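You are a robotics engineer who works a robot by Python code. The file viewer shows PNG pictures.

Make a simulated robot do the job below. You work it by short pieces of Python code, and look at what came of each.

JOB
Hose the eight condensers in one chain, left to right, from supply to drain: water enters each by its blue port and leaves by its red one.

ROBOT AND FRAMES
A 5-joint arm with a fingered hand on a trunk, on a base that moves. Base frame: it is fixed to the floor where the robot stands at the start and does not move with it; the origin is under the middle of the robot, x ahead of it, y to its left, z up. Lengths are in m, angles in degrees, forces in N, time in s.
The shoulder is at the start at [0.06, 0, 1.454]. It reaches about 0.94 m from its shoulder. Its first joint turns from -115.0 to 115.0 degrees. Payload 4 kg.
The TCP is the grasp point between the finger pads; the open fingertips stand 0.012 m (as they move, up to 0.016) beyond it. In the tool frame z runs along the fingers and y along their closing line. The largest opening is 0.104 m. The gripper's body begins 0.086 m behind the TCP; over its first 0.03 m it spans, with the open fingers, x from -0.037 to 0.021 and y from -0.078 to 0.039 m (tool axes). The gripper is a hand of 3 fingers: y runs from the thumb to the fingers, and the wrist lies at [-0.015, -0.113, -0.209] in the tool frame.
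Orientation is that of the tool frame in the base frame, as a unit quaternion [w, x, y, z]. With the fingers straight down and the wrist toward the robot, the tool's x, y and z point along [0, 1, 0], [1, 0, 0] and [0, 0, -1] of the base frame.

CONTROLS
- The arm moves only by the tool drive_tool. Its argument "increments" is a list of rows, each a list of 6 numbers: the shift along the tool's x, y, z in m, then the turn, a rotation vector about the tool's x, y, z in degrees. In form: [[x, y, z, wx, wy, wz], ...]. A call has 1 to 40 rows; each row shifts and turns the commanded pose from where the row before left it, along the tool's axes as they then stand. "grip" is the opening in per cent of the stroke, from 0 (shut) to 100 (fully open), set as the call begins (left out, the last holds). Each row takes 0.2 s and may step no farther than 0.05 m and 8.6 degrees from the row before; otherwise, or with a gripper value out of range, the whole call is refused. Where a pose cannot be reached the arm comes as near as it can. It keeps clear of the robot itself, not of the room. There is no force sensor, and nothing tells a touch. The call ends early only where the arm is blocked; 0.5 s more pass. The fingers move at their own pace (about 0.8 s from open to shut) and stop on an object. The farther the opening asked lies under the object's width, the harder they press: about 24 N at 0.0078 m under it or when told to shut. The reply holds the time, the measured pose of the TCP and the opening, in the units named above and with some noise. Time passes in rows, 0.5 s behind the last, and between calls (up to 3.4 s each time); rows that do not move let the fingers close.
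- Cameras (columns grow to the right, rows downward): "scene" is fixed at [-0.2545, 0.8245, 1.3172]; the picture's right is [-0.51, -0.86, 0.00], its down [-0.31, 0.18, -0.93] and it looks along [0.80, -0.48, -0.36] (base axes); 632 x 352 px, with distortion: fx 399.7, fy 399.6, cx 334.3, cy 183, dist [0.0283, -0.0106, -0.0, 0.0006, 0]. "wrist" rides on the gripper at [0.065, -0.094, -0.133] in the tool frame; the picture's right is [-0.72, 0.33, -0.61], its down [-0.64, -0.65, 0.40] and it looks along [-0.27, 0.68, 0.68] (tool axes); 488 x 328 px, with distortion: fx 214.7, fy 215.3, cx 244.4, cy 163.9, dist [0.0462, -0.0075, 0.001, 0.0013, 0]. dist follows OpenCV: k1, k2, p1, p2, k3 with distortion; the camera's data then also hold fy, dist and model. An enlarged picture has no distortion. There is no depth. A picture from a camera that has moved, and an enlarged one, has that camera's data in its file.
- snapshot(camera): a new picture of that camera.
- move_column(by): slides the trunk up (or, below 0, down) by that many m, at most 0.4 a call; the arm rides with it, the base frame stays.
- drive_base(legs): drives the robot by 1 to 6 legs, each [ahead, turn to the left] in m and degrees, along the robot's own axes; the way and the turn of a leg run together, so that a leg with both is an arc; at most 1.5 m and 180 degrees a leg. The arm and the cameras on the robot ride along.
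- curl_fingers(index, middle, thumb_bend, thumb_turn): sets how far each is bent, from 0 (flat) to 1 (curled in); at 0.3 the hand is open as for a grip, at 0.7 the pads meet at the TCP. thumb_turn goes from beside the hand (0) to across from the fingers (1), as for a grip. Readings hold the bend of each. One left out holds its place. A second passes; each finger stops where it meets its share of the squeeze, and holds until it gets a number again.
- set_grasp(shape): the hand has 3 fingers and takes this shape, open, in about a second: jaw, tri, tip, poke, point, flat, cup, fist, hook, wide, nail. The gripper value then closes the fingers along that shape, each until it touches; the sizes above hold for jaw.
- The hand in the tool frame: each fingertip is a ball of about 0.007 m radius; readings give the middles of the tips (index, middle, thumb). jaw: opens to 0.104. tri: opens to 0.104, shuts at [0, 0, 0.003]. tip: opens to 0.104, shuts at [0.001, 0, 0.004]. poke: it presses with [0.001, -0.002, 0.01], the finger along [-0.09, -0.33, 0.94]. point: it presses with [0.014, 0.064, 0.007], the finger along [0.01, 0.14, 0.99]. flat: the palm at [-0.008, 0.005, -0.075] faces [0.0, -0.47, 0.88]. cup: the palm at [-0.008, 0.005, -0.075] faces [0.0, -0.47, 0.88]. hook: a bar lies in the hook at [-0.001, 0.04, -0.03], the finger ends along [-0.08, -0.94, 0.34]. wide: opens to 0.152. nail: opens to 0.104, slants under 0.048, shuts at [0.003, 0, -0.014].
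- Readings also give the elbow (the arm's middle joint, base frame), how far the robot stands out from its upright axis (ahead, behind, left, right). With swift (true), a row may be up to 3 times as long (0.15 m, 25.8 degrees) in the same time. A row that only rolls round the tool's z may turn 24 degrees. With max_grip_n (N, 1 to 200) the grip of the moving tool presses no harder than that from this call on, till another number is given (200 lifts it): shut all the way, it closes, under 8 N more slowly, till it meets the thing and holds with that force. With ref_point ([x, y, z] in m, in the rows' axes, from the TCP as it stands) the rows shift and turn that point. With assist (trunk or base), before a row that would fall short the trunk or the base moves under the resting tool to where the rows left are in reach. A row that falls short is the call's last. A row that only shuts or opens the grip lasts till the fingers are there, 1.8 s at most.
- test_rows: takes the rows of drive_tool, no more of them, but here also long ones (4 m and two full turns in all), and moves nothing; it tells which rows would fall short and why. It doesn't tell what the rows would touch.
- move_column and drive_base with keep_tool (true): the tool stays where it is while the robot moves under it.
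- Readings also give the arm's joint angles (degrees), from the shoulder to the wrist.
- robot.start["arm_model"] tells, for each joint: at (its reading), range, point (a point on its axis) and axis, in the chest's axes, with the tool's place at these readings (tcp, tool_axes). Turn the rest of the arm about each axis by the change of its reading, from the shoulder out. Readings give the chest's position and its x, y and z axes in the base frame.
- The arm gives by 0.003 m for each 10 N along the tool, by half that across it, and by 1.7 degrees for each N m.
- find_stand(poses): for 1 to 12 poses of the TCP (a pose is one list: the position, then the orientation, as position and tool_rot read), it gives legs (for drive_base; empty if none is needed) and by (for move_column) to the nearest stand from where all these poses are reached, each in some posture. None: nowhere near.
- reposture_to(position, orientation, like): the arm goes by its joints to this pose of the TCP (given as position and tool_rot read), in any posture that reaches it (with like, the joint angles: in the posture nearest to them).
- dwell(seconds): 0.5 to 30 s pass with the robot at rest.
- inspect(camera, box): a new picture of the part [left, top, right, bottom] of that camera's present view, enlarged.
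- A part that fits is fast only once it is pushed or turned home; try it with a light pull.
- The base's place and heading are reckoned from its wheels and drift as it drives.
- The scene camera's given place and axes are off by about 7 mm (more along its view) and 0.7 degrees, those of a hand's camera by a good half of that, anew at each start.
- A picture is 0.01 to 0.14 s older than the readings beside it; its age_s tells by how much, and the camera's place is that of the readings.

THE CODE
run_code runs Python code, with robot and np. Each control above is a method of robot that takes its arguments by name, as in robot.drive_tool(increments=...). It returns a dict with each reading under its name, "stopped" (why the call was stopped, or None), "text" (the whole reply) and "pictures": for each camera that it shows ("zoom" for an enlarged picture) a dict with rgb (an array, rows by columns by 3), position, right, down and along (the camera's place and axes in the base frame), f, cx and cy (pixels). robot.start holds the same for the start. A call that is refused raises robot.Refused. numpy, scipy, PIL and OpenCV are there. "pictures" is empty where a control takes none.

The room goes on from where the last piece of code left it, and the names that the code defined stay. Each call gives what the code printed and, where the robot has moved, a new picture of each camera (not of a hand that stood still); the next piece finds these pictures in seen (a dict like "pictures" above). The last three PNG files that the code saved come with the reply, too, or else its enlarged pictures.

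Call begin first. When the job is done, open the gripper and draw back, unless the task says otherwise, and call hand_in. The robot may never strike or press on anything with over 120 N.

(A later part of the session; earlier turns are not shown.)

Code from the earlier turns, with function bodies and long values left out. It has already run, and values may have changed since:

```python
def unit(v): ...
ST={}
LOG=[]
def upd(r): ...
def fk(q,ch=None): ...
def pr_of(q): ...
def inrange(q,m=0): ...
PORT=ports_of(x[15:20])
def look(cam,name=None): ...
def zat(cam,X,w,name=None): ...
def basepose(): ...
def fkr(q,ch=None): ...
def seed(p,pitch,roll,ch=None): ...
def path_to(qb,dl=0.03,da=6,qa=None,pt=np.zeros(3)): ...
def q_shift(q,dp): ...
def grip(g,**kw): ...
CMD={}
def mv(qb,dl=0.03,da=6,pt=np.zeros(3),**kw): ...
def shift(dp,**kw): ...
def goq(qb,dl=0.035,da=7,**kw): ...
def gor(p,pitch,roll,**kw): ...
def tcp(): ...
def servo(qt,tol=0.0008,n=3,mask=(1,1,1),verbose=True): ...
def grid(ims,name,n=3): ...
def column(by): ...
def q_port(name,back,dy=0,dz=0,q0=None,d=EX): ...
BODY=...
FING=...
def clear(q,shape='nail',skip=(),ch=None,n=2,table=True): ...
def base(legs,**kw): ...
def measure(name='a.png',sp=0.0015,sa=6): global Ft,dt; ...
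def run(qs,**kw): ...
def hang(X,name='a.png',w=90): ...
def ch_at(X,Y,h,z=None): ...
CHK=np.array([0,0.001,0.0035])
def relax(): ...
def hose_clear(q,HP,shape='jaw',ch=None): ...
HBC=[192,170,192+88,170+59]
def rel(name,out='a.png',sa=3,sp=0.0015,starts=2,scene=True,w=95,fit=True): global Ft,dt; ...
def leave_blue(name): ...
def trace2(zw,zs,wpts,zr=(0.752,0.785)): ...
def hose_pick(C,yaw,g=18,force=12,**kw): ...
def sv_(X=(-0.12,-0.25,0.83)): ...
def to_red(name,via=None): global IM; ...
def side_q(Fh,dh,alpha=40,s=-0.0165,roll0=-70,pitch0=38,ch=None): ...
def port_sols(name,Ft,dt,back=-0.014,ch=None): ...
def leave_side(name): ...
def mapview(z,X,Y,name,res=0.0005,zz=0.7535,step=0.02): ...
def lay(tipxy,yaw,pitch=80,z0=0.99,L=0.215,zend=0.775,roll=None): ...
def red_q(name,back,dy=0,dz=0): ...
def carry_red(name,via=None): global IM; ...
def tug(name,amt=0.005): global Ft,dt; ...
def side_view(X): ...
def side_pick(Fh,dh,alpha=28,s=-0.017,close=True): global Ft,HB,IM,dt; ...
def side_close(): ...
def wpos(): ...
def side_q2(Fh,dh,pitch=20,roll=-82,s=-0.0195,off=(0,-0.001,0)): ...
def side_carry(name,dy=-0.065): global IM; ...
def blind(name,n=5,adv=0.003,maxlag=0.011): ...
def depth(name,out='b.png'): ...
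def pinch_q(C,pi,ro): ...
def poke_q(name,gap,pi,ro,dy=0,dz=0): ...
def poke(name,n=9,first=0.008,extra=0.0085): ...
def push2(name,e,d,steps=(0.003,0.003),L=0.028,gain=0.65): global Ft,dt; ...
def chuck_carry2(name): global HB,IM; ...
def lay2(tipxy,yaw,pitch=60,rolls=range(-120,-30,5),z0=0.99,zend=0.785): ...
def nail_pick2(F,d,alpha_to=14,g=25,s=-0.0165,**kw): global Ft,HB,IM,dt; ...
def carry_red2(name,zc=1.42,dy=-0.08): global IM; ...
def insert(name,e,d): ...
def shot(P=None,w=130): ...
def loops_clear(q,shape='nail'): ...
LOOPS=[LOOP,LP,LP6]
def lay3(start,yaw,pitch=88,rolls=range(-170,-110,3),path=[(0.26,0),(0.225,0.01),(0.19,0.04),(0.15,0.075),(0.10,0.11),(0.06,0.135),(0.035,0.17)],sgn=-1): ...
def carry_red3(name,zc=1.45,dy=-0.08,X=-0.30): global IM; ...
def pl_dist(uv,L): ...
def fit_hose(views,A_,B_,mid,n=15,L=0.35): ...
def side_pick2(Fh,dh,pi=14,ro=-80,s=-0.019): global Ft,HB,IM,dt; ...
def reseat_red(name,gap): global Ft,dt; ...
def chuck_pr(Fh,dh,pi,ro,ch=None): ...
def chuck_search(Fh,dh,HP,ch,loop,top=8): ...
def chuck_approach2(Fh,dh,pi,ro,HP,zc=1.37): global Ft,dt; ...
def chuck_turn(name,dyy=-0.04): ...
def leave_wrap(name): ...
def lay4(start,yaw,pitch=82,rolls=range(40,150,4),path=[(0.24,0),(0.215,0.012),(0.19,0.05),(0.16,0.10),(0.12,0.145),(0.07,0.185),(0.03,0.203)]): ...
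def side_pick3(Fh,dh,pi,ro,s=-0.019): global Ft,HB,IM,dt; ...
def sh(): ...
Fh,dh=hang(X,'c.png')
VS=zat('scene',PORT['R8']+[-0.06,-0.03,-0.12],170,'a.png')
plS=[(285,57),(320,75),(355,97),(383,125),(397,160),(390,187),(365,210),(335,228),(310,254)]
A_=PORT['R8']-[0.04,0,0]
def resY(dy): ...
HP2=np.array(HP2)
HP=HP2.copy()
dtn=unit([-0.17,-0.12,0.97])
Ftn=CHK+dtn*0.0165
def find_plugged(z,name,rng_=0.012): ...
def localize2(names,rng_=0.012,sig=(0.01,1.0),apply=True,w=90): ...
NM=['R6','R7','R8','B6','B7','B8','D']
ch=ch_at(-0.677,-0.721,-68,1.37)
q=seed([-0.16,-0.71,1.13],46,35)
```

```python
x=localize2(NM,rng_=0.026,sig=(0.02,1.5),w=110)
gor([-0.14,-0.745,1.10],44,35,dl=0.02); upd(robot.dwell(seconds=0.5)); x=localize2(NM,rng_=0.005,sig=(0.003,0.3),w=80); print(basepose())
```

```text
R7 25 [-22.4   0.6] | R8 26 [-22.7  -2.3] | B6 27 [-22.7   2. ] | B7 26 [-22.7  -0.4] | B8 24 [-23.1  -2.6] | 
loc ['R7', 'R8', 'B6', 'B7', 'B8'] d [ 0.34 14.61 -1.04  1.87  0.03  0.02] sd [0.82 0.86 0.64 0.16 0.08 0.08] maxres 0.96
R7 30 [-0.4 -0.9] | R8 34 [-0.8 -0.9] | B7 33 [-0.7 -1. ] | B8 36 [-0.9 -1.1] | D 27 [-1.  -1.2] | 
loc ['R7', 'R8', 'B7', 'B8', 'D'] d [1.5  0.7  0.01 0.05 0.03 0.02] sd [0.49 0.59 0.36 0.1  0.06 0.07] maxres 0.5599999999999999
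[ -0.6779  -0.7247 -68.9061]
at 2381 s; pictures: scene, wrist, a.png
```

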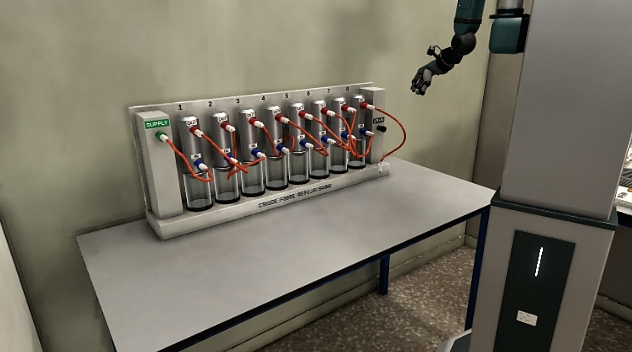

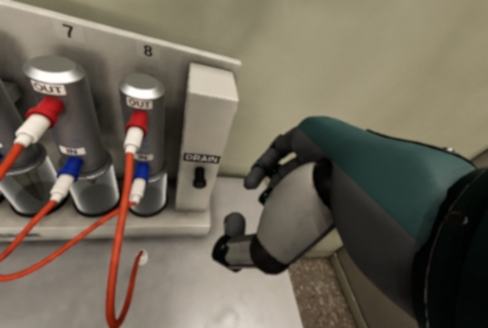

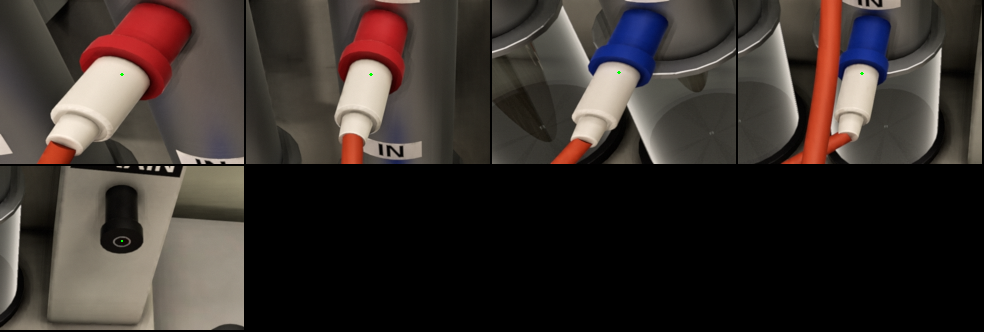

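```python
Fh,dh=hang(Fh-dh*0.0135,'c.png')
VW=look('wrist'); plW=[(129,153),(124,205),(116,260),(110,310),(114,325),(124,312),(133,280),(141,254)]
HP=fit_hose([(VS,plS,1.0),(VW,plW,1.5)],A_,Fh-dh*0.04,[-0.17,-0.66,0.95]); print(HP.round(3))
ch=ch_at(*basepose(),1.37)
for dd in ([-0.3,-0.12,0.95],[-0.3,-0.25,0.92],[-0.17,-0.12,0.97],[-0.05,-0.12,0.99],[-0.17,0.05,0.97]):
    dd=unit(dd); print(dd.round(2),[(q.round(),np.round(pr_of(q))) for q in port_sols('D',CHK+dd*0.0165,dd,ch=ch) if inrange(q,1)])
chuck_search(Fh,dh,HP,ch,LOOPS[-1],top=6)
for pi,ro in ((36,14),(36,22),(33,26)):
    q=chuck_pr(Fh,dh,pi,ro,ch); print(pi,ro,q.round(),(fk(q,ch)[1].T@dh).round(2),clear(q,'jaw',ch=ch),hose_clear(q,HP[:-1],ch=ch),hose_clear(q,LOOPS[-1],ch=ch))
print(np.array(BODY).round(3))
```

```text
score 46.9 shift [0.3 0.1]
centre [-0.0702 -0.6561  0.8257] d [ 0.0037  0.0043 -1.    ]
len 0.348 cost 43.9
[[-0.04  -0.646  1.049]
 [-0.067 -0.648  1.043]
 [-0.094 -0.65   1.036]
 [-0.12  -0.652  1.028]
 [-0.145 -0.653  1.016]
 [-0.16  -0.666  0.996]
 [-0.176 -0.662  0.974]
 [-0.18  -0.653  0.948]
 [-0.164 -0.643  0.93 ]
 [-0.151 -0.657  0.92 ]
 [-0.134 -0.657  0.907]
 [-0.117 -0.657  0.895]
 [-0.101 -0.657  0.882]
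 [-0.087 -0.657  0.866]
 [-0.07  -0.656  0.852]]
[-0.3  -0.12  0.95] [(array([ -76.,   72.,   94.,  -29., -147.]), array([  46., -147.]))]
[-0.3  -0.25  0.92] [(array([ -76.,   70.,   91.,  -17., -150.]), array([  54., -150.]))]
[-0.17 -0.12  0.98] [(array([ -75.,   73.,   94.,  -32., -157.]), array([  45., -157.]))]
[-0.05 -0.12  0.99] [(array([ -75.,   74.,   94.,  -34., -167.]), array([  44., -167.]))]
[-0.17  0.05  0.98] [(array([ -76.,   77.,   94.,  -46., -151.]), array([  35., -151.])), (array([ -71.,  123.,   36., -104.,   14.]), array([-35.,  14.]))]
(7, 29, 26, array([-0.38, -0.33,  0.86]), ((48, 'pB8', 10), (7, 12), (50, 10)))
(6, 33, 32, array([-0.44, -0.24,  0.87]), ((48, 'pB8', 10), (6, 19), (51, 10)))
(5, 33, 26, array([-0.36, -0.27,  0.89]), ((41, 'pB8', 10), (5, 2), (44, 10)))
(3, 33, 20, array([-0.28, -0.3 ,  0.91]), ((36, 'pB8', 10), (3, 2), (37, 10)))
(1, 37, 26, array([-0.35, -0.21,  0.91]), ((35, 'pB8', 10), (1, 1), (38, 10)))
(0, 33, 14, array([-0.2 , -0.32,  0.93]), ((32, 'pB8', 10), (0, 2), (32, 10)))
36 14 [-79.  89.  84. -46.  14.] [-0.19 -0.27  0.94] [(27, 'pB8', 10), (51, 'base', 24)] (-2, 16) (28, 10)
36 22 [-78.  89.  84. -47.  22.] [-0.3  -0.24  0.92] [(33, 'pB8', 10), (51, 'base', 24)] (2, 1) (35, 10)
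33 26 [-78.  91.  84. -51.  26.] [-0.36 -0.27  0.89] [(41, 'pB8', 10), (51, 'base', 24)] (5, 2) (44, 10)
[[ 0.    -0.053 -0.052  0.012]
 [-0.002 -0.048 -0.075  0.018]
 [-0.003 -0.042 -0.1    0.018]
 [ 0.012  0.018 -0.095  0.012]
 [-0.016  0.018 -0.095  0.012]
 [-0.025  0.027 -0.1    0.012]
 [-0.025  0.    -0.1    0.012]
 [-0.025 -0.03  -0.11   0.012]
 [-0.025 -0.066 -0.112  0.012]
 [-0.025  0.005 -0.125  0.012]
 [ 0.009  0.027 -0.1    0.012]
 [ 0.009  0.    -0.1    0.012]
 [ 0.009 -0.03  -0.11   0.012]
 [ 0.009 -0.066 -0.112  0.012]
 [ 0.009  0.005 -0.125  0.012]
 [-0.012 -0.04  -0.13   0.032]
 [-0.015 -0.071 -0.153  0.04 ]
 [-0.015 -0.114 -0.209  0.05 ]
 [ 0.068 -0.1   -0.14   0.022]
 [ 0.04  -0.09  -0.15   0.012]]
at 2381 s; pictures: c.png
```

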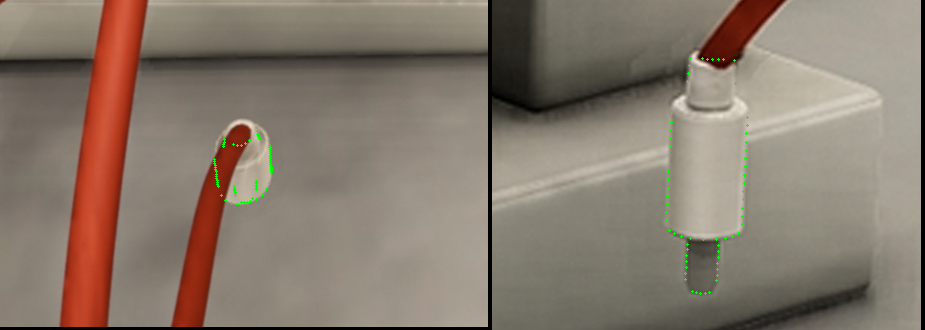

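```python
HP=HP2.copy(); HP[-1]=Fh-dh*0.04
for pi,ro in ((36,14),(36,22),(33,24),(31,22),(30,18)):
    qg=chuck_pr(Fh,dh,pi,ro,ch); p,R=fk(qg,ch); xh=unit(R[:,0]*[1,1,0]); out=[]
    for off in [-0.035*xh+np.array([-0.01,-0.06,0.01])*t for t in (1,0.75,0.5,0.25,0)]+[-0.024*xh,-0.012*xh,0*xh]:
        out.append(hose_clear(seed(p+off,pi,ro,ch),HP[:-1],ch=ch))
    print(pi,ro,(R.T@dh).round(2),(p+R@np.array([0.065,-0.094,-0.133])).round(3),out)
```

```text
36 14 [-0.19 -0.27  0.94] [-0.2   -0.616  0.944] [(16, 18), (9, 18), (4, 18), (3, 18), (7, 18), (6, 19), (6, 13), (-3, 16)]
36 22 [-0.3  -0.24  0.92] [-0.195 -0.618  0.951] [(16, 18), (7, 18), (1, 18), (-1, 18), (2, 18), (5, 19), (3, 19), (-1, 13)]
33 24 [-0.34 -0.28  0.9 ] [-0.2   -0.62   0.946] [(21, 18), (13, 18), (7, 18), (5, 18), (7, 18), (11, 18), (10, 19), (3, 2)]
31 22 [-0.32 -0.32  0.89] [-0.205 -0.62   0.94 ] [(24, 18), (17, 18), (12, 18), (11, 18), (13, 18), (17, 18), (13, 12), (3, 12)]
30 18 [-0.26 -0.35  0.9 ] [-0.209 -0.619  0.934] [(26, 18), (20, 18), (16, 18), (15, 18), (17, 18), (20, 19), (10, 12), (0, 12)]
at 2381 s; pictures: none, as the robot has not moved
```

```python
gor([-0.14,-0.80,1.03],42,18,dl=0.02,da=7)
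column(1.37-ST['cp'][2])
qg=chuck_pr(Fh,dh,32.5,22); R=fkr(qg)[1]; xh=unit(R[:,0]*[1,1,0]); q1=q_shift(qg,-0.035*xh); q0=q_shift(q1,[-0.01,-0.06,0.01])
qm=q_shift(q0,[-0.005,-0.035,0.0]); ps=path_to(qm,0.015,6,qa=CMD['q']); print(min(hose_clear(q,HP) for q in ps),min(clear(q,'jaw')[0] for q in ps))
mv(qm,dl=0.015); mv(q0,dl=0.01); upd(robot.set_grasp(shape='tri')); grip(31); upd(robot.dwell(seconds=0.5)); F2,d2=hang(Fh-dh*0.0135,'b.png'); zat('scene',F2+[0,0,0.09],130,'a.png');
```

```text
(43, 18) (72, 'base', 23)
score 59.8 shift [-0.8  0.2]
centre [-0.071  -0.6539  0.8263] d [ 0.0363  0.0126 -0.9993]
at 2390 s; pictures: scene, wrist, b.png, a.png
```

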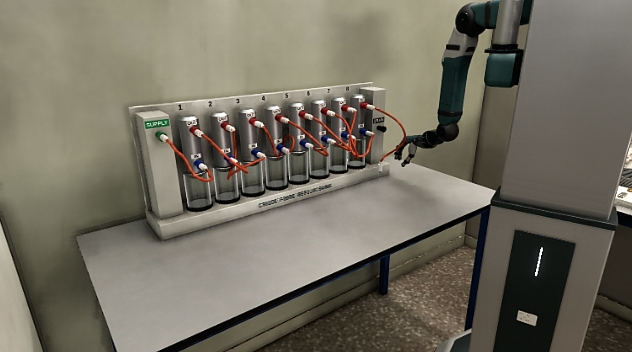

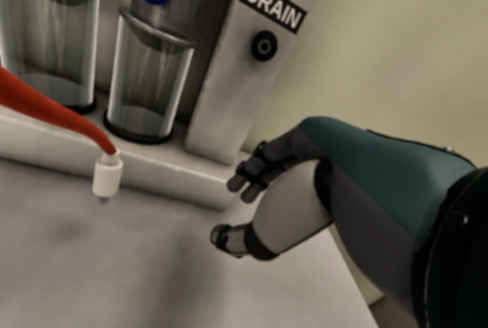

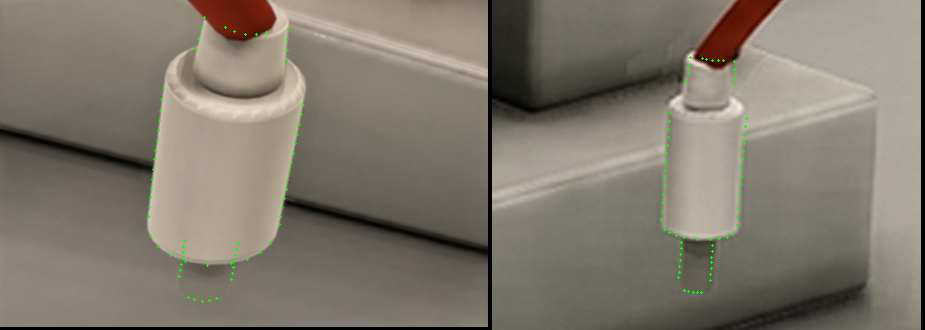

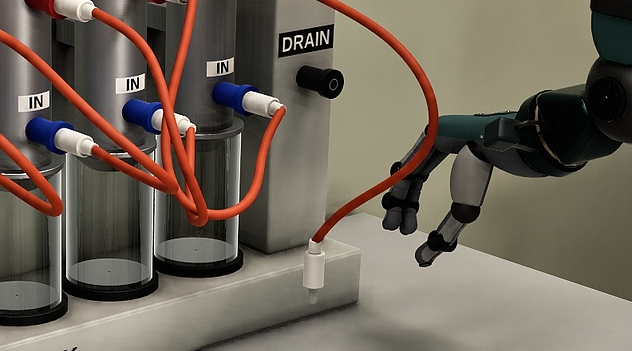

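```python
pi,ro=32.5,22
qg=chuck_pr(F2,d2,pi,ro); q1=q_shift(qg,-0.024*xh); mv(q1,dl=0.008); servo(q1,verbose=False); upd(robot.dwell(seconds=0.5)); F2,d2=hang(F2-d2*0.0135,'c.png')
qg=chuck_pr(F2,d2,pi,ro); q1=q_shift(qg,-0.024*xh); servo(q1,verbose=False); shift(0.024*xh,dl=0.005); servo(qg,tol=0.0008); upd(robot.dwell(seconds=0.5))
F2,d2=hang(F2-d2*0.0135,'b.png'); p,R=tcp(); Ft,dt=R.T@(F2-p),R.T@d2; print('in tool',((Ft-dt*0.0165-CHK)*1000).round(1),dt); zat('scene',F2+[0,0,0.07],110,'a.png');
```

```text
score 64.2 shift [-0.7 -0.1]
centre [-0.0711 -0.6537  0.8268] d [ 0.0212 -0.0038 -0.9998]
servo err [-0.2 -0.8  0.1]
score 60.7 shift [-1.1 -0.2]
centre [-0.0689 -0.6474  0.8267] d [ 0.0255  0.0005 -0.9997]
in tool [6.7 1.4 2.7] [-0.3191 -0.2736  0.9074]
at 2399 s; pictures: scene, wrist, c.png, b.png, a.png
```

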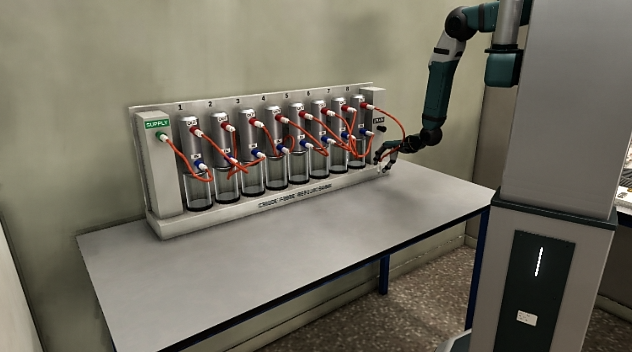

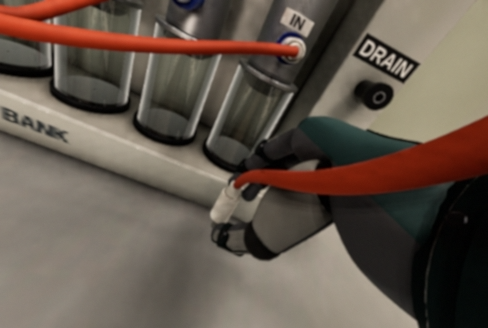

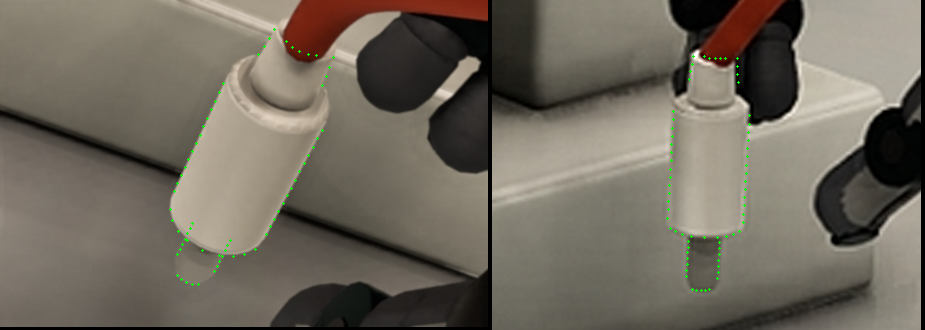

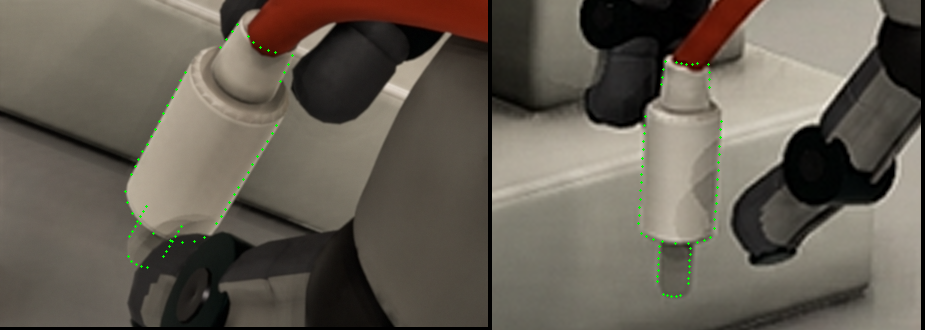

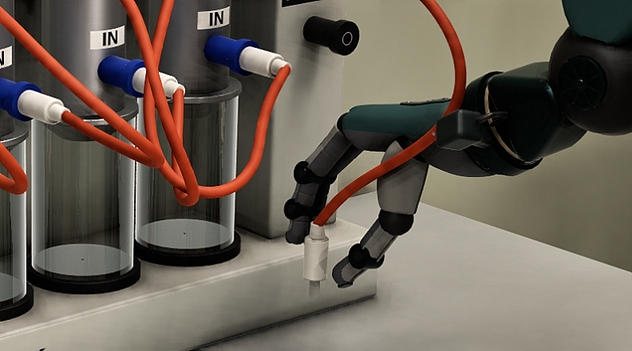

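```python
F0_,d0_=np.array([-0.0705,-0.6525,0.8267])+np.array([0.02,0,-1])*0.0135,unit([0.02,0,-1])
for pi,ro in ((32.5,22),(32.5,28),(32.5,32),(35,28),(29,26),(29,30)):
    q=chuck_pr(F0_,d0_,pi,ro); print(pi,ro,(fkr(q)[1].T@d0_).round(2),hose_clear(q,HP[:-1]))
pi,ro=32,29; qg=chuck_pr(F0_,d0_,pi,ro); mv(qg,dl=0.004,da=2); servo(qg,tol=0.0008); upd(robot.dwell(seconds=1))
F2,d2=hang(F0_-d0_*0.0135+[0,0.002,0],'b.png'); p,R=tcp(); Ft,dt=R.T@(F2-p),R.T@d2; print('in tool',((Ft-dt*0.0165-CHK)*1000).round(1),dt); zat('scene',F2+[0,0,0.07],110,'a.png');
```

```text
32.5 22 [-0.31 -0.28  0.91] (-1, 2)
32.5 28 [-0.39 -0.25  0.88] (2, 2)
32.5 32 [-0.44 -0.23  0.87] (3, 2)
35 28 [-0.38 -0.21  0.9 ] (-1, 13)
29 26 [-0.38 -0.32  0.87] (2, 12)
29 30 [-0.44 -0.29  0.85] (4, 12)
servo err [-0.7  0.5  0.9]
score 55.9 shift [-0.8 -0.3]
centre [-0.0704 -0.6478  0.8293] d [ 0.0292 -0.0103 -0.9995]
in tool [4.6 0.2 0.1] [-0.4177 -0.2414  0.8759]
at 2403 s; pictures: scene, wrist, b.png, a.png
```

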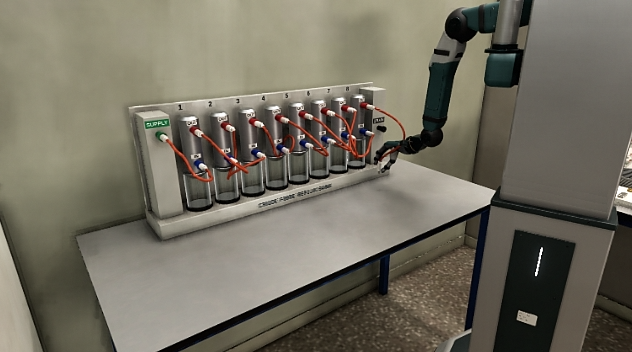

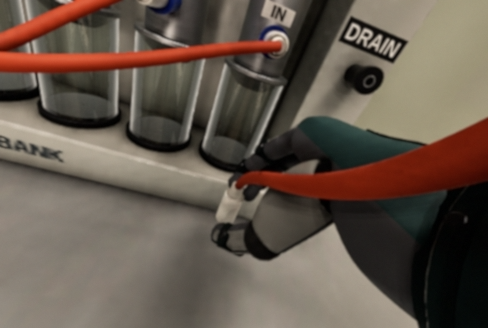

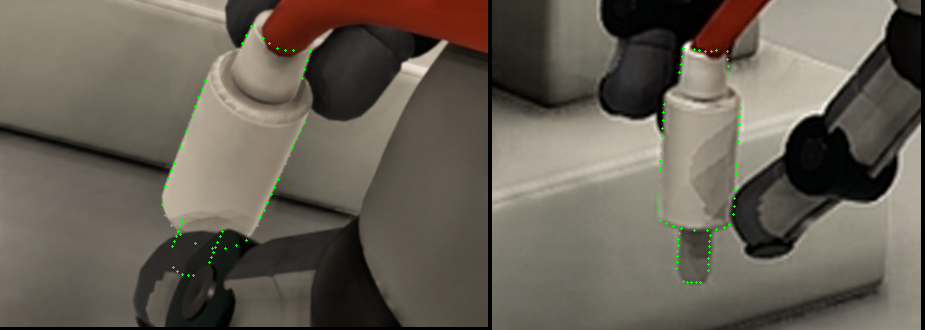

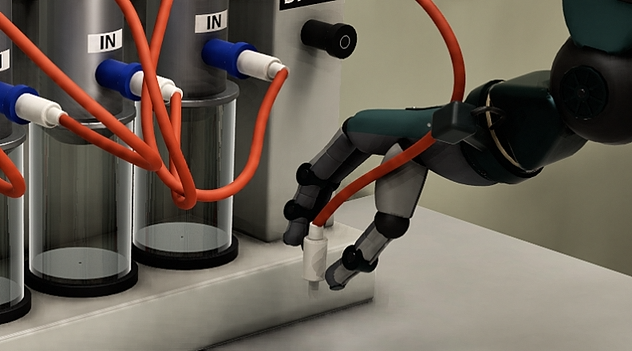

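```python
for i in range(2):
    p,R=tcp(); off=Ft-dt*0.0165-CHK; shift(R@(off*[1.15,1,1]),dl=0.003); upd(robot.dwell(seconds=0.7))
    F2,d2=hang(F2-d2*0.0135+R@off*0.4,'b.png'); p,R=tcp(); Ft,dt=R.T@(F2-p),R.T@d2; off=Ft-dt*0.0165-CHK; print('in tool',(off*1000).round(1),dt,'tcp',p)
    if abs(off[0])<0.0015: break
zat('scene',F2+[0,0,0.07],110,'a.png');
```

```text
score 57.8 shift [-0.4  0.2]
centre [-0.0686 -0.6445  0.8309] d [ 0.0113 -0.0055 -0.9999]
in tool [4.1 0.5 0.4] [-0.4182 -0.2582  0.8709] tcp [-0.0718 -0.6492  0.8352]
score 59.7 shift [-0.9 -0. ]
centre [-0.0656 -0.6395  0.8335] d [ 0.029  -0.0105 -0.9995]
in tool [ 5.3  3.2 -0.2] [-0.4203 -0.2388  0.8754] tcp [-0.0714 -0.6445  0.8361]
at 2406 s; pictures: scene, wrist, b.png, a.png
```

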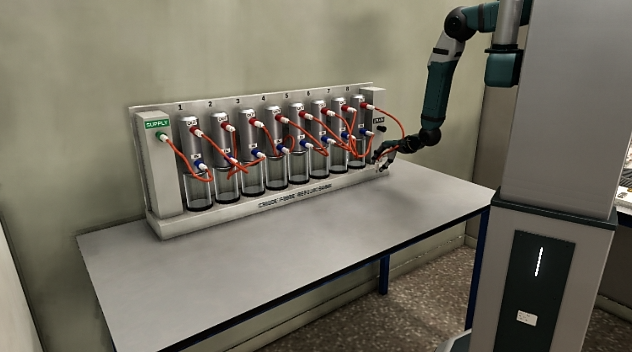

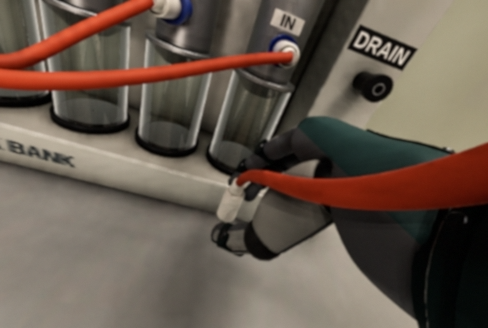

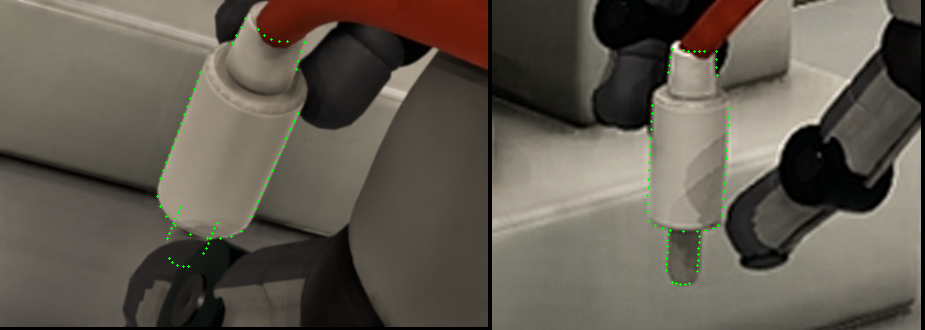

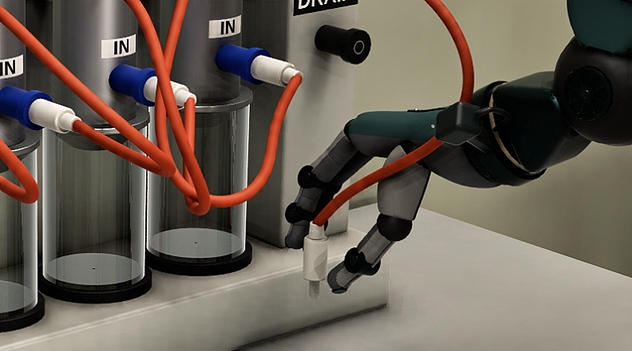

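```python
print(ST['r']['fingertips'])
shift([-0.002,-0.03,-0.004],dl=0.005); upd(robot.dwell(seconds=1)); F2,d2=hang(np.array([-0.0705,-0.653,0.8267]),'c.png')
for pi,ro in ((27,28),(27,34),(24,30),(24,36),(21,34),(29,38)):
    q=chuck_pr(F2,d2,pi,ro); p,R=fkr(q); S=np.array(BODY+FING['jaw']); P=p+S[:,:3]@R.T; H=np.vstack([np.linspace(a,b,8) for a,b in zip(HP[:-1],HP[1:-1])]); H=H+(F2-Fh)
    D=(np.linalg.norm(P[:,None]-H[None],axis=2)-S[:,3:4]-0.0037).min(1); print(pi,ro,q.round(),(R.T@d2).round(2),[(int(i),round(D[i]*1000)) for i in np.argsort(D)[:5]],clear(q,'jaw'))
```

```text
[[0.0082, 0.0233, 0.0036], [-0.0089, 0.0224, 0.0041], [-0.0003, -0.0243, 0.0035]]
score 65.2 shift [-1.  -0.5]
centre [-0.0682 -0.6522  0.8256] d [ 0.0248  0.0078 -0.9997]
27 28 [-78.  94.  83. -60.  28.] [-0.41 -0.33  0.85] [(12, 6), (2, 11), (15, 11), (16, 16), (1, 16)] [(49, 'pB8', 10), (50, 'base', 24)]
27 34 [-78.  94.  83. -60.  34.] [-0.49 -0.3   0.82] [(12, 11), (2, 14), (15, 15), (1, 16), (16, 19)] [(50, 'base', 24), (55, 'pB8', 10)]
24 30 [-78.  96.  82. -63.  30.] [-0.45 -0.37  0.82] [(12, 9), (15, 15), (2, 16), (29, 16), (11, 17)] [(50, 'base', 24), (56, 'pB8', 10)]
24 36 [-78.  96.  81. -64.  36.] [-0.53 -0.33  0.78] [(12, 14), (2, 18), (15, 20), (29, 20), (11, 21)] [(50, 'base', 24), (62, 'pB8', 10)]
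21 34 [-78.  98.  80. -67.  34.] [-0.51 -0.38  0.77] [(12, 15), (29, 17), (11, 19), (27, 21), (15, 22)] [(50, 'base', 24), (64, 'pB8', 10)]
29 38 [-78.  94.  83. -57.  38.] [-0.53 -0.24  0.82] [(12, 13), (2, 13), (1, 14), (19, 15), (13, 16)] [(50, 'base', 24), (57, 'pB8', 10)]
at 2409 s; pictures: scene, wrist, c.png
```

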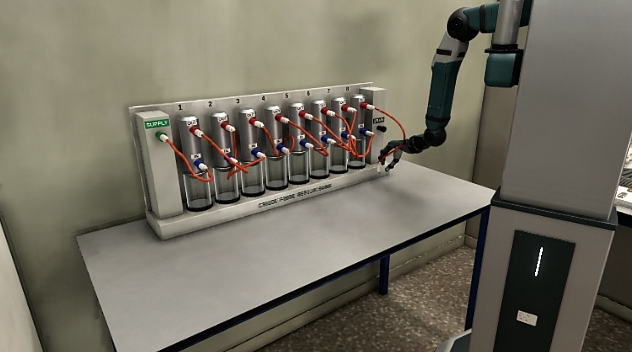

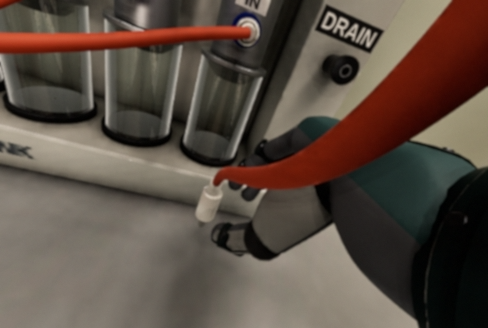

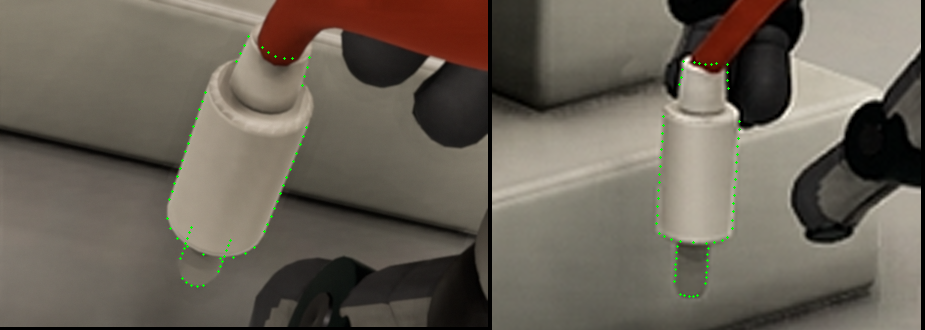

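```python
pi,ro=26.5,30; Ff,df=F2.copy(),d2.copy()
qg=chuck_pr(F2,d2,pi,ro); xh=unit(fkr(qg)[1][:,0]*[1,1,0]); q1=q_shift(qg,-0.022*xh); mv(q1,dl=0.004,da=2); servo(q1,verbose=False); shift(0.022*xh,dl=0.005); servo(qg,tol=0.0008); upd(robot.dwell(seconds=0.8))
F2,d2=hang(F2-d2*0.0135,'b.png'); p,R=tcp(); Ft,dt=R.T@(F2-p),R.T@d2; print('in tool',((Ft-dt*0.0165-CHK)*1000).round(1),dt); zat('scene',F2+[0,0,0.07],110,'a.png');
```

```text
servo err [ 0.5 -0.   0.2]
score 48.8 shift [-0.3 -1.2]
centre [-0.0687 -0.6523  0.8263] d [-0.0167  0.0153 -0.9997]
in tool [-0.2 -0.9 -0.8] [-0.4365 -0.3686  0.8207]
at 2414 s; pictures: scene, wrist, b.png, a.png
```

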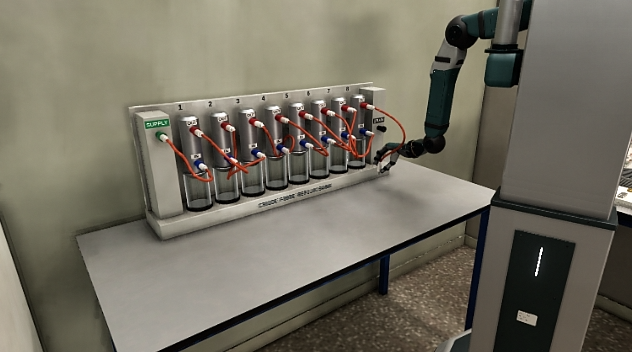

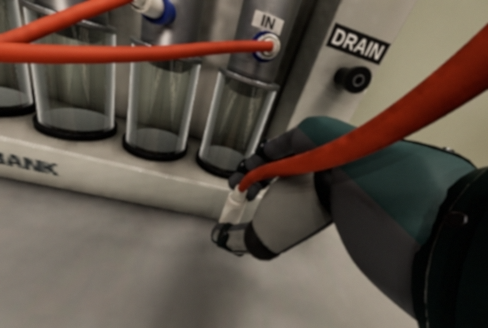

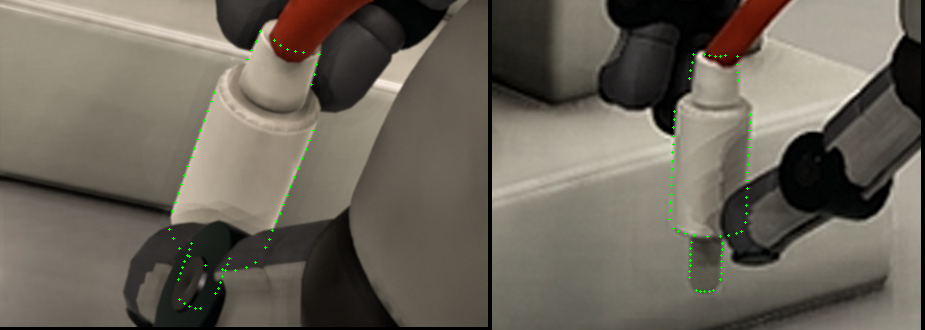

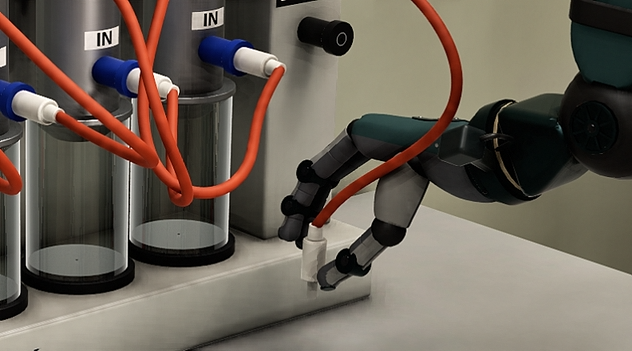

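```python
shift([0,0,-0.0012]); grip(0,max_grip_n=7); upd(robot.dwell(seconds=0.5)); grip(0,max_grip_n=14); HB=HBC; print(ST['gap'],ST['r']['fingertips'])
dt=unit([-0.27,-0.18,0.95]); Ft=CHK+dt*0.0155; measure('b.png',sp=0.002,sa=10); zat('scene',F2+[0,0,0.07],110,'a.png');
```

```text
0.0045 [[0.0082, -0.0019, 0.0021], [-0.0083, 0.011, 0.0044], [0.001, -0.0123, 0.0019]]
score 32.9 shift [0.2 0.1]
C [-3.9  1.   6.8] tip [-7.2 -2.3 33.9] d [-0.123 -0.121  0.985]
at 2418 s; pictures: scene, wrist, b.png, a.png
```

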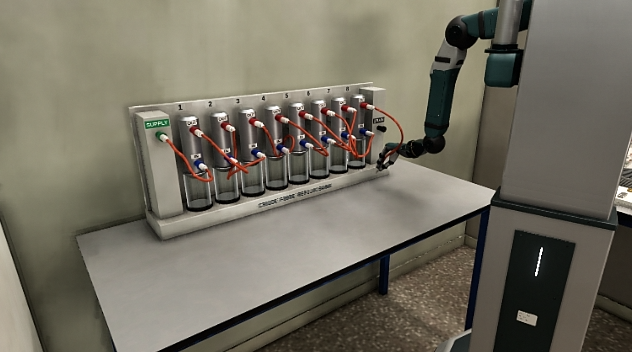

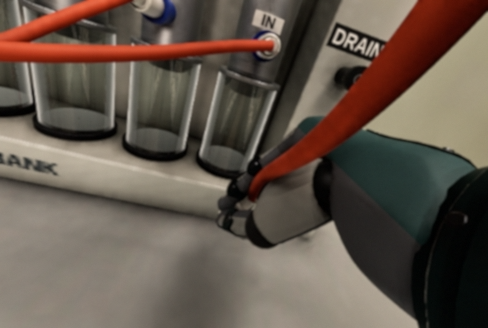

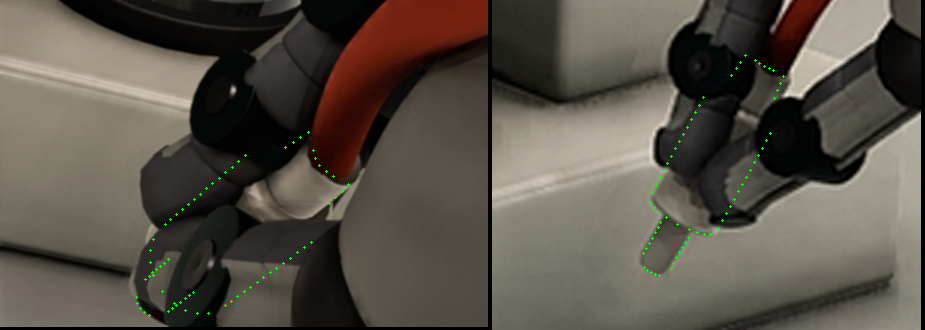

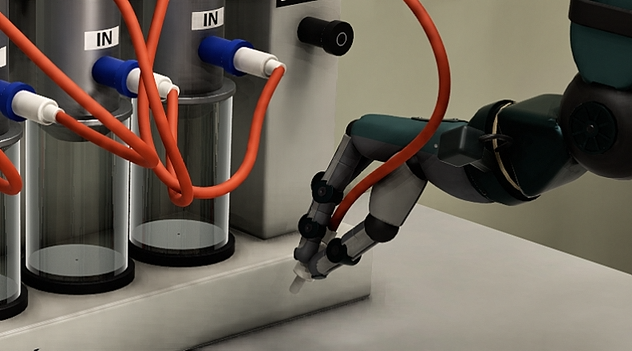

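```python
grip(31); upd(robot.dwell(seconds=1)); shift(-0.012*xh,dl=0.004); upd(robot.dwell(seconds=1.5))
F2,d2=hang(Ff-df*0.0135,'c.png')
pi,ro=29,26
qg=q_shift(chuck_pr(F2,d2,pi,ro),-0.0018*xh+[0,0,-0.001]); q1=q_shift(qg,-0.012*xh); mv(q1,dl=0.004,da=2); servo(q1,verbose=False); shift(0.012*xh,dl=0.004); servo(qg,tol=0.0007); upd(robot.dwell(seconds=0.8))
F2,d2=hang(F2-d2*0.0135,'b.png'); p,R=tcp(); Ft,dt=R.T@(F2-p),R.T@d2; print('in tool',((Ft-dt*0.0165-CHK)*1000).round(1),dt,ST['r']['fingertips']); zat('scene',F2+[0,0,0.07],110,'a.png');
```

```text
score 59.1 shift [-0.2 -0.1]
centre [-0.0678 -0.6551  0.8243] d [ 0.0167  0.0053 -0.9998]
servo err [0.2 0.2 0.6]
score 54.1 shift [-0.2  0.1]
centre [-0.0688 -0.6539  0.8244] d [ 0.0383 -0.0073 -0.9992]
in tool [ 2.7 -1.3 -0.1] [-0.3907 -0.2957  0.8717] [[0.0095, 0.0246, 0.0039], [-0.0096, 0.0246, 0.0028], [0.0, -0.0252, 0.0035]]
at 2429 s; pictures: scene, wrist, c.png, b.png, a.png
```

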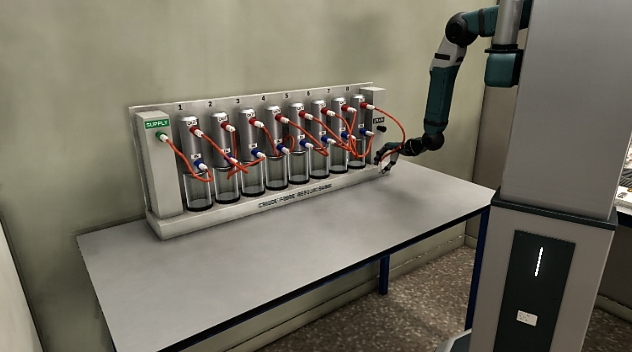

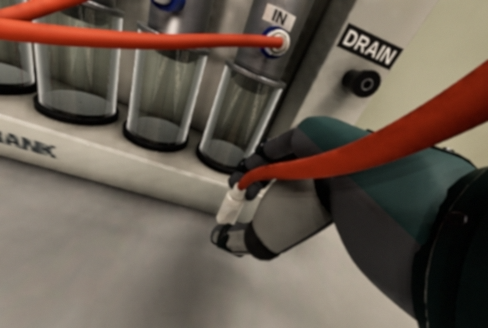

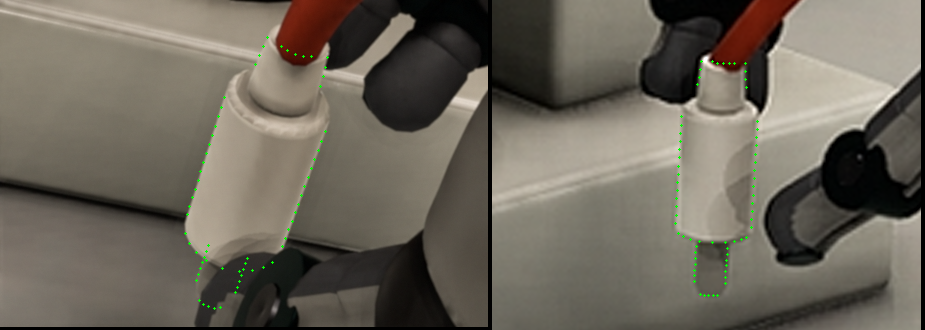

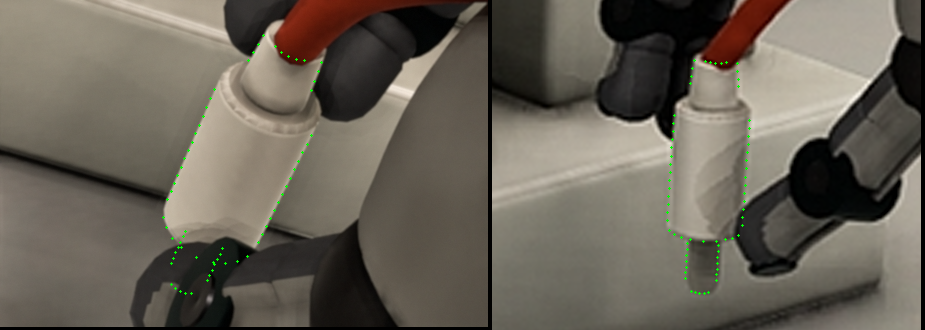

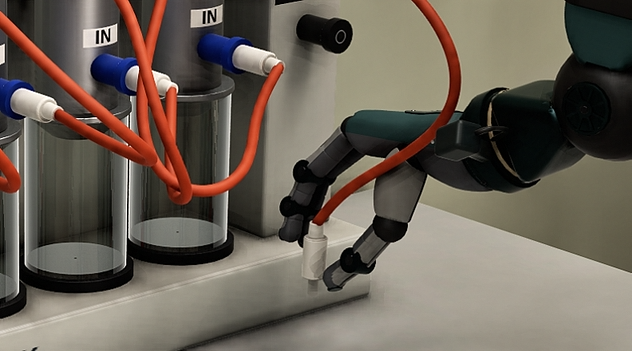

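```python
grip(0,max_grip_n=14); upd(robot.dwell(seconds=0.5)); print(ST['gap'],ST['r']['fingertips'])
dt=unit([-0.2,-0.14,0.96]); Ft=CHK+dt*0.0155; measure('b.png',sp=0.002,sa=10); zat('scene',F2+[0,0,0.07],110,'a.png');
old=[(i,l['q'].round()) for i,l in enumerate(LOG) if l['q'][4]<-135]; print(len(old))
```

```text
0.0094 [[0.0088, 0.0135, 0.0035], [-0.009, 0.0058, 0.0036], [0.0009, -0.0123, 0.0032]]
score 59.5 shift [-0.4 -0.3]
C [3.8 0.6 6.4] tip [-3.6 -6.3 32. ] d [-0.271 -0.251  0.929]
61
at 2431 s; pictures: scene, wrist, b.png, a.png
```

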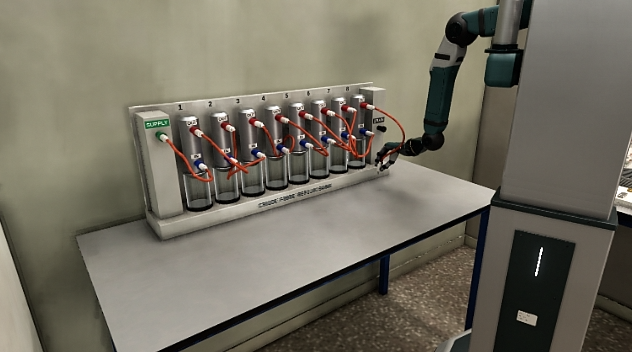

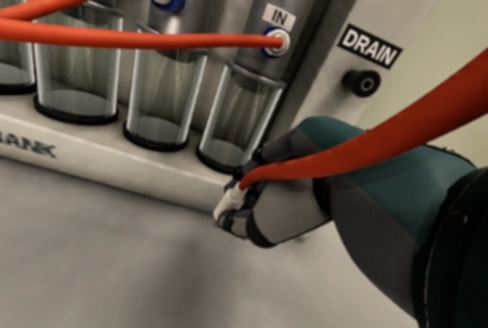

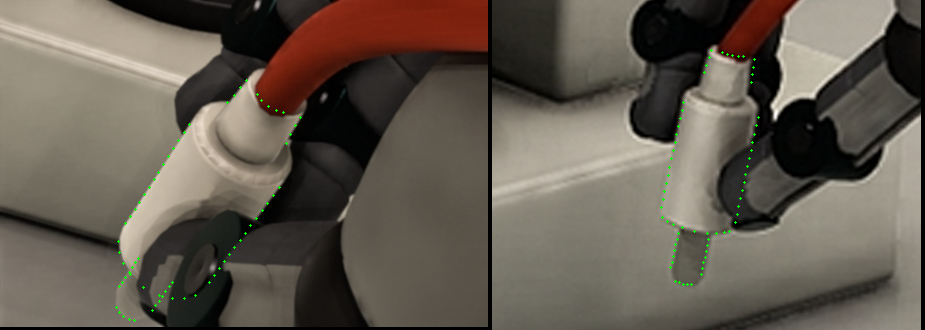

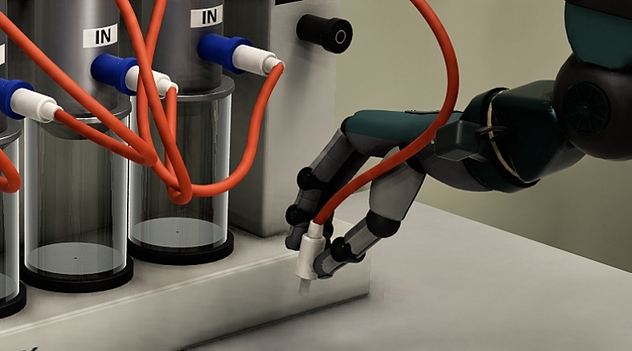

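```python
grip(27); upd(robot.dwell(seconds=1.5))
for i in range(3):
    F2,d2=hang(F2-d2*0.0135,'c.png'); p,R=tcp(); Ft,dt=R.T@(F2-p),R.T@d2; off=Ft-dt*0.016-CHK; print('in tool',(off*1000).round(1),dt)
    if abs(off[0]-0.0012)<0.0005: break
    shift(R@(off-[0.0012,-0.0005,0]),dl=0.003); upd(robot.dwell(seconds=0.7))
grip(0,max_grip_n=14); upd(robot.dwell(seconds=0.5)); print(ST['gap'],ST['r']['fingertips'])
dt=unit([-0.22,-0.18,0.96]); Ft=CHK+dt*0.016; measure('b.png',sp=0.002,sa=10); zat('scene',F2+[0,0,0.07],110,'a.png');
```

```text
score 52.4 shift [-0.3 -0.1]
centre [-0.0685 -0.6537  0.8248] d [-0.0025  0.0026 -1.    ]
in tool [ 2.9 -0.9  0.3] [-0.3849 -0.3356  0.8598]
score 53.2 shift [0.1 0.2]
centre [-0.0687 -0.6538  0.8247] d [ 0.0004 -0.003  -1.    ]
in tool [ 1.1 -1.6  0.9] [-0.3916 -0.3327  0.8579]
0.007 [[0.0096, 0.0085, 0.0037], [-0.0091, 0.0055, 0.0036], [-0.0004, -0.015, 0.0037]]
score 49.0 shift [-0.7 -1. ]
C [ 1.4 -2.5  6.3] tip [-6.9 -6.5 32.2] d [-0.304 -0.145  0.942]
at 2437 s; pictures: scene, wrist, c.png, b.png, a.png
```

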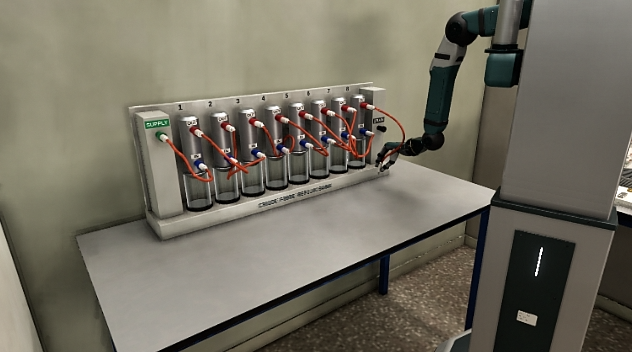

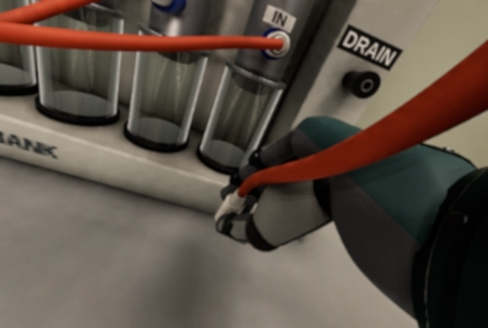

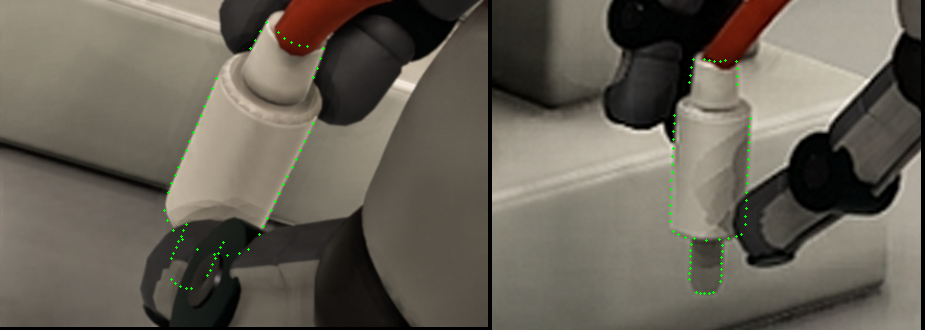

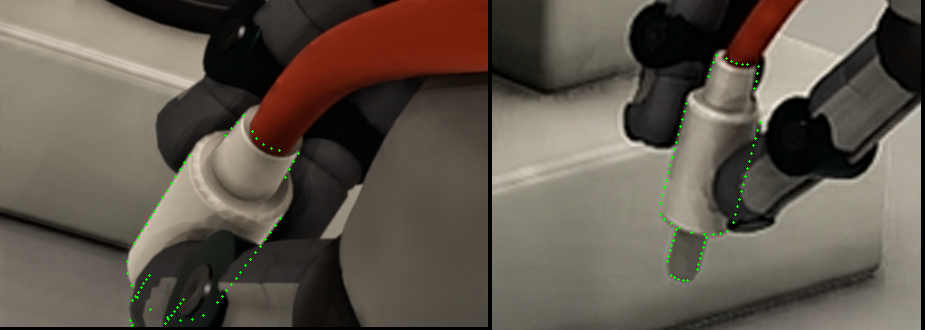

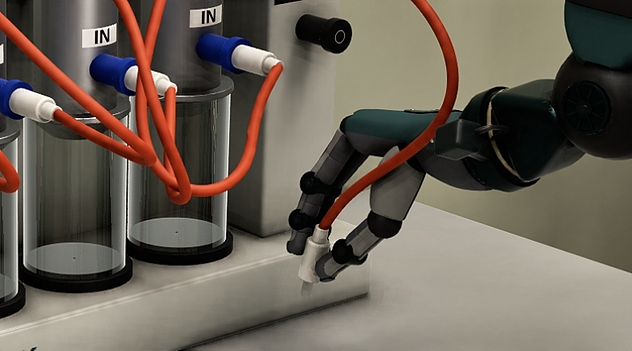

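```python
qa=q_shift(CMD['q'],[-0.005,-0.04,0.008])
S=[q for q in port_sols('D',Ft,dt,back=0.035) if inrange(q,1)]; print([(q.round(),np.round(pr_of(q))) for q in S]); qD=[q for q in S if pr_of(q)[0]>0 and q[4]<0][0]
qs=path_to(qa,dl=0.006,qa=CMD['q'])+path_to(qD,dl=0.007,da=3.5,qa=qa,pt=Ft); print(len(qs),min(clear(x,'jaw')[0] for x in qs),min(loops_clear(x,'jaw') for x in qs),'final',clear(q_port('D',-0.014,q0=qD),'jaw',skip=('D',),n=3))
assert min(clear(x,'jaw')[0] for x in qs)[0]>5
SI=[]; k=len(qs)
for a,b in ((0,k//3),(k//3,k//2),(k//2,2*k//3)):
    run(qs[a:b]); SI.append(zat('scene',PORT['D']+[-0.08,0.03,-0.02],130)['rgb']); print(CMD['q'].round(),ST['gap'],ST['r']['fingertips'])
grid(SI,'a.png',2); QREST=qs[2*k//3:]
```

```text
[(array([ -76.,   69.,  104.,  -35., -146.]), array([  48., -146.]))]
58 (28, 'pB8', 28) 30 final [(34, 'blkD', 24), (45, 'pB8', 28), (55, 'B8', 26)]
[-76.  82.  93. -51. -15.] 0.0073 [[0.0096, 0.0085, 0.0037], [-0.0091, 0.0055, 0.0036], [-0.0004, -0.015, 0.0037]]
[-78.  78.  95. -46. -48.] 0.0073 [[0.0096, 0.0085, 0.0037], [-0.0091, 0.0055, 0.0036], [-0.0004, -0.015, 0.0037]]
[-79.  75.  98. -42. -79.] 0.0073 [[0.0096, 0.0085, 0.0037], [-0.0091, 0.0055, 0.0036], [-0.0004, -0.015, 0.0037]]
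at 2446 s; pictures: scene, wrist, a.png
```

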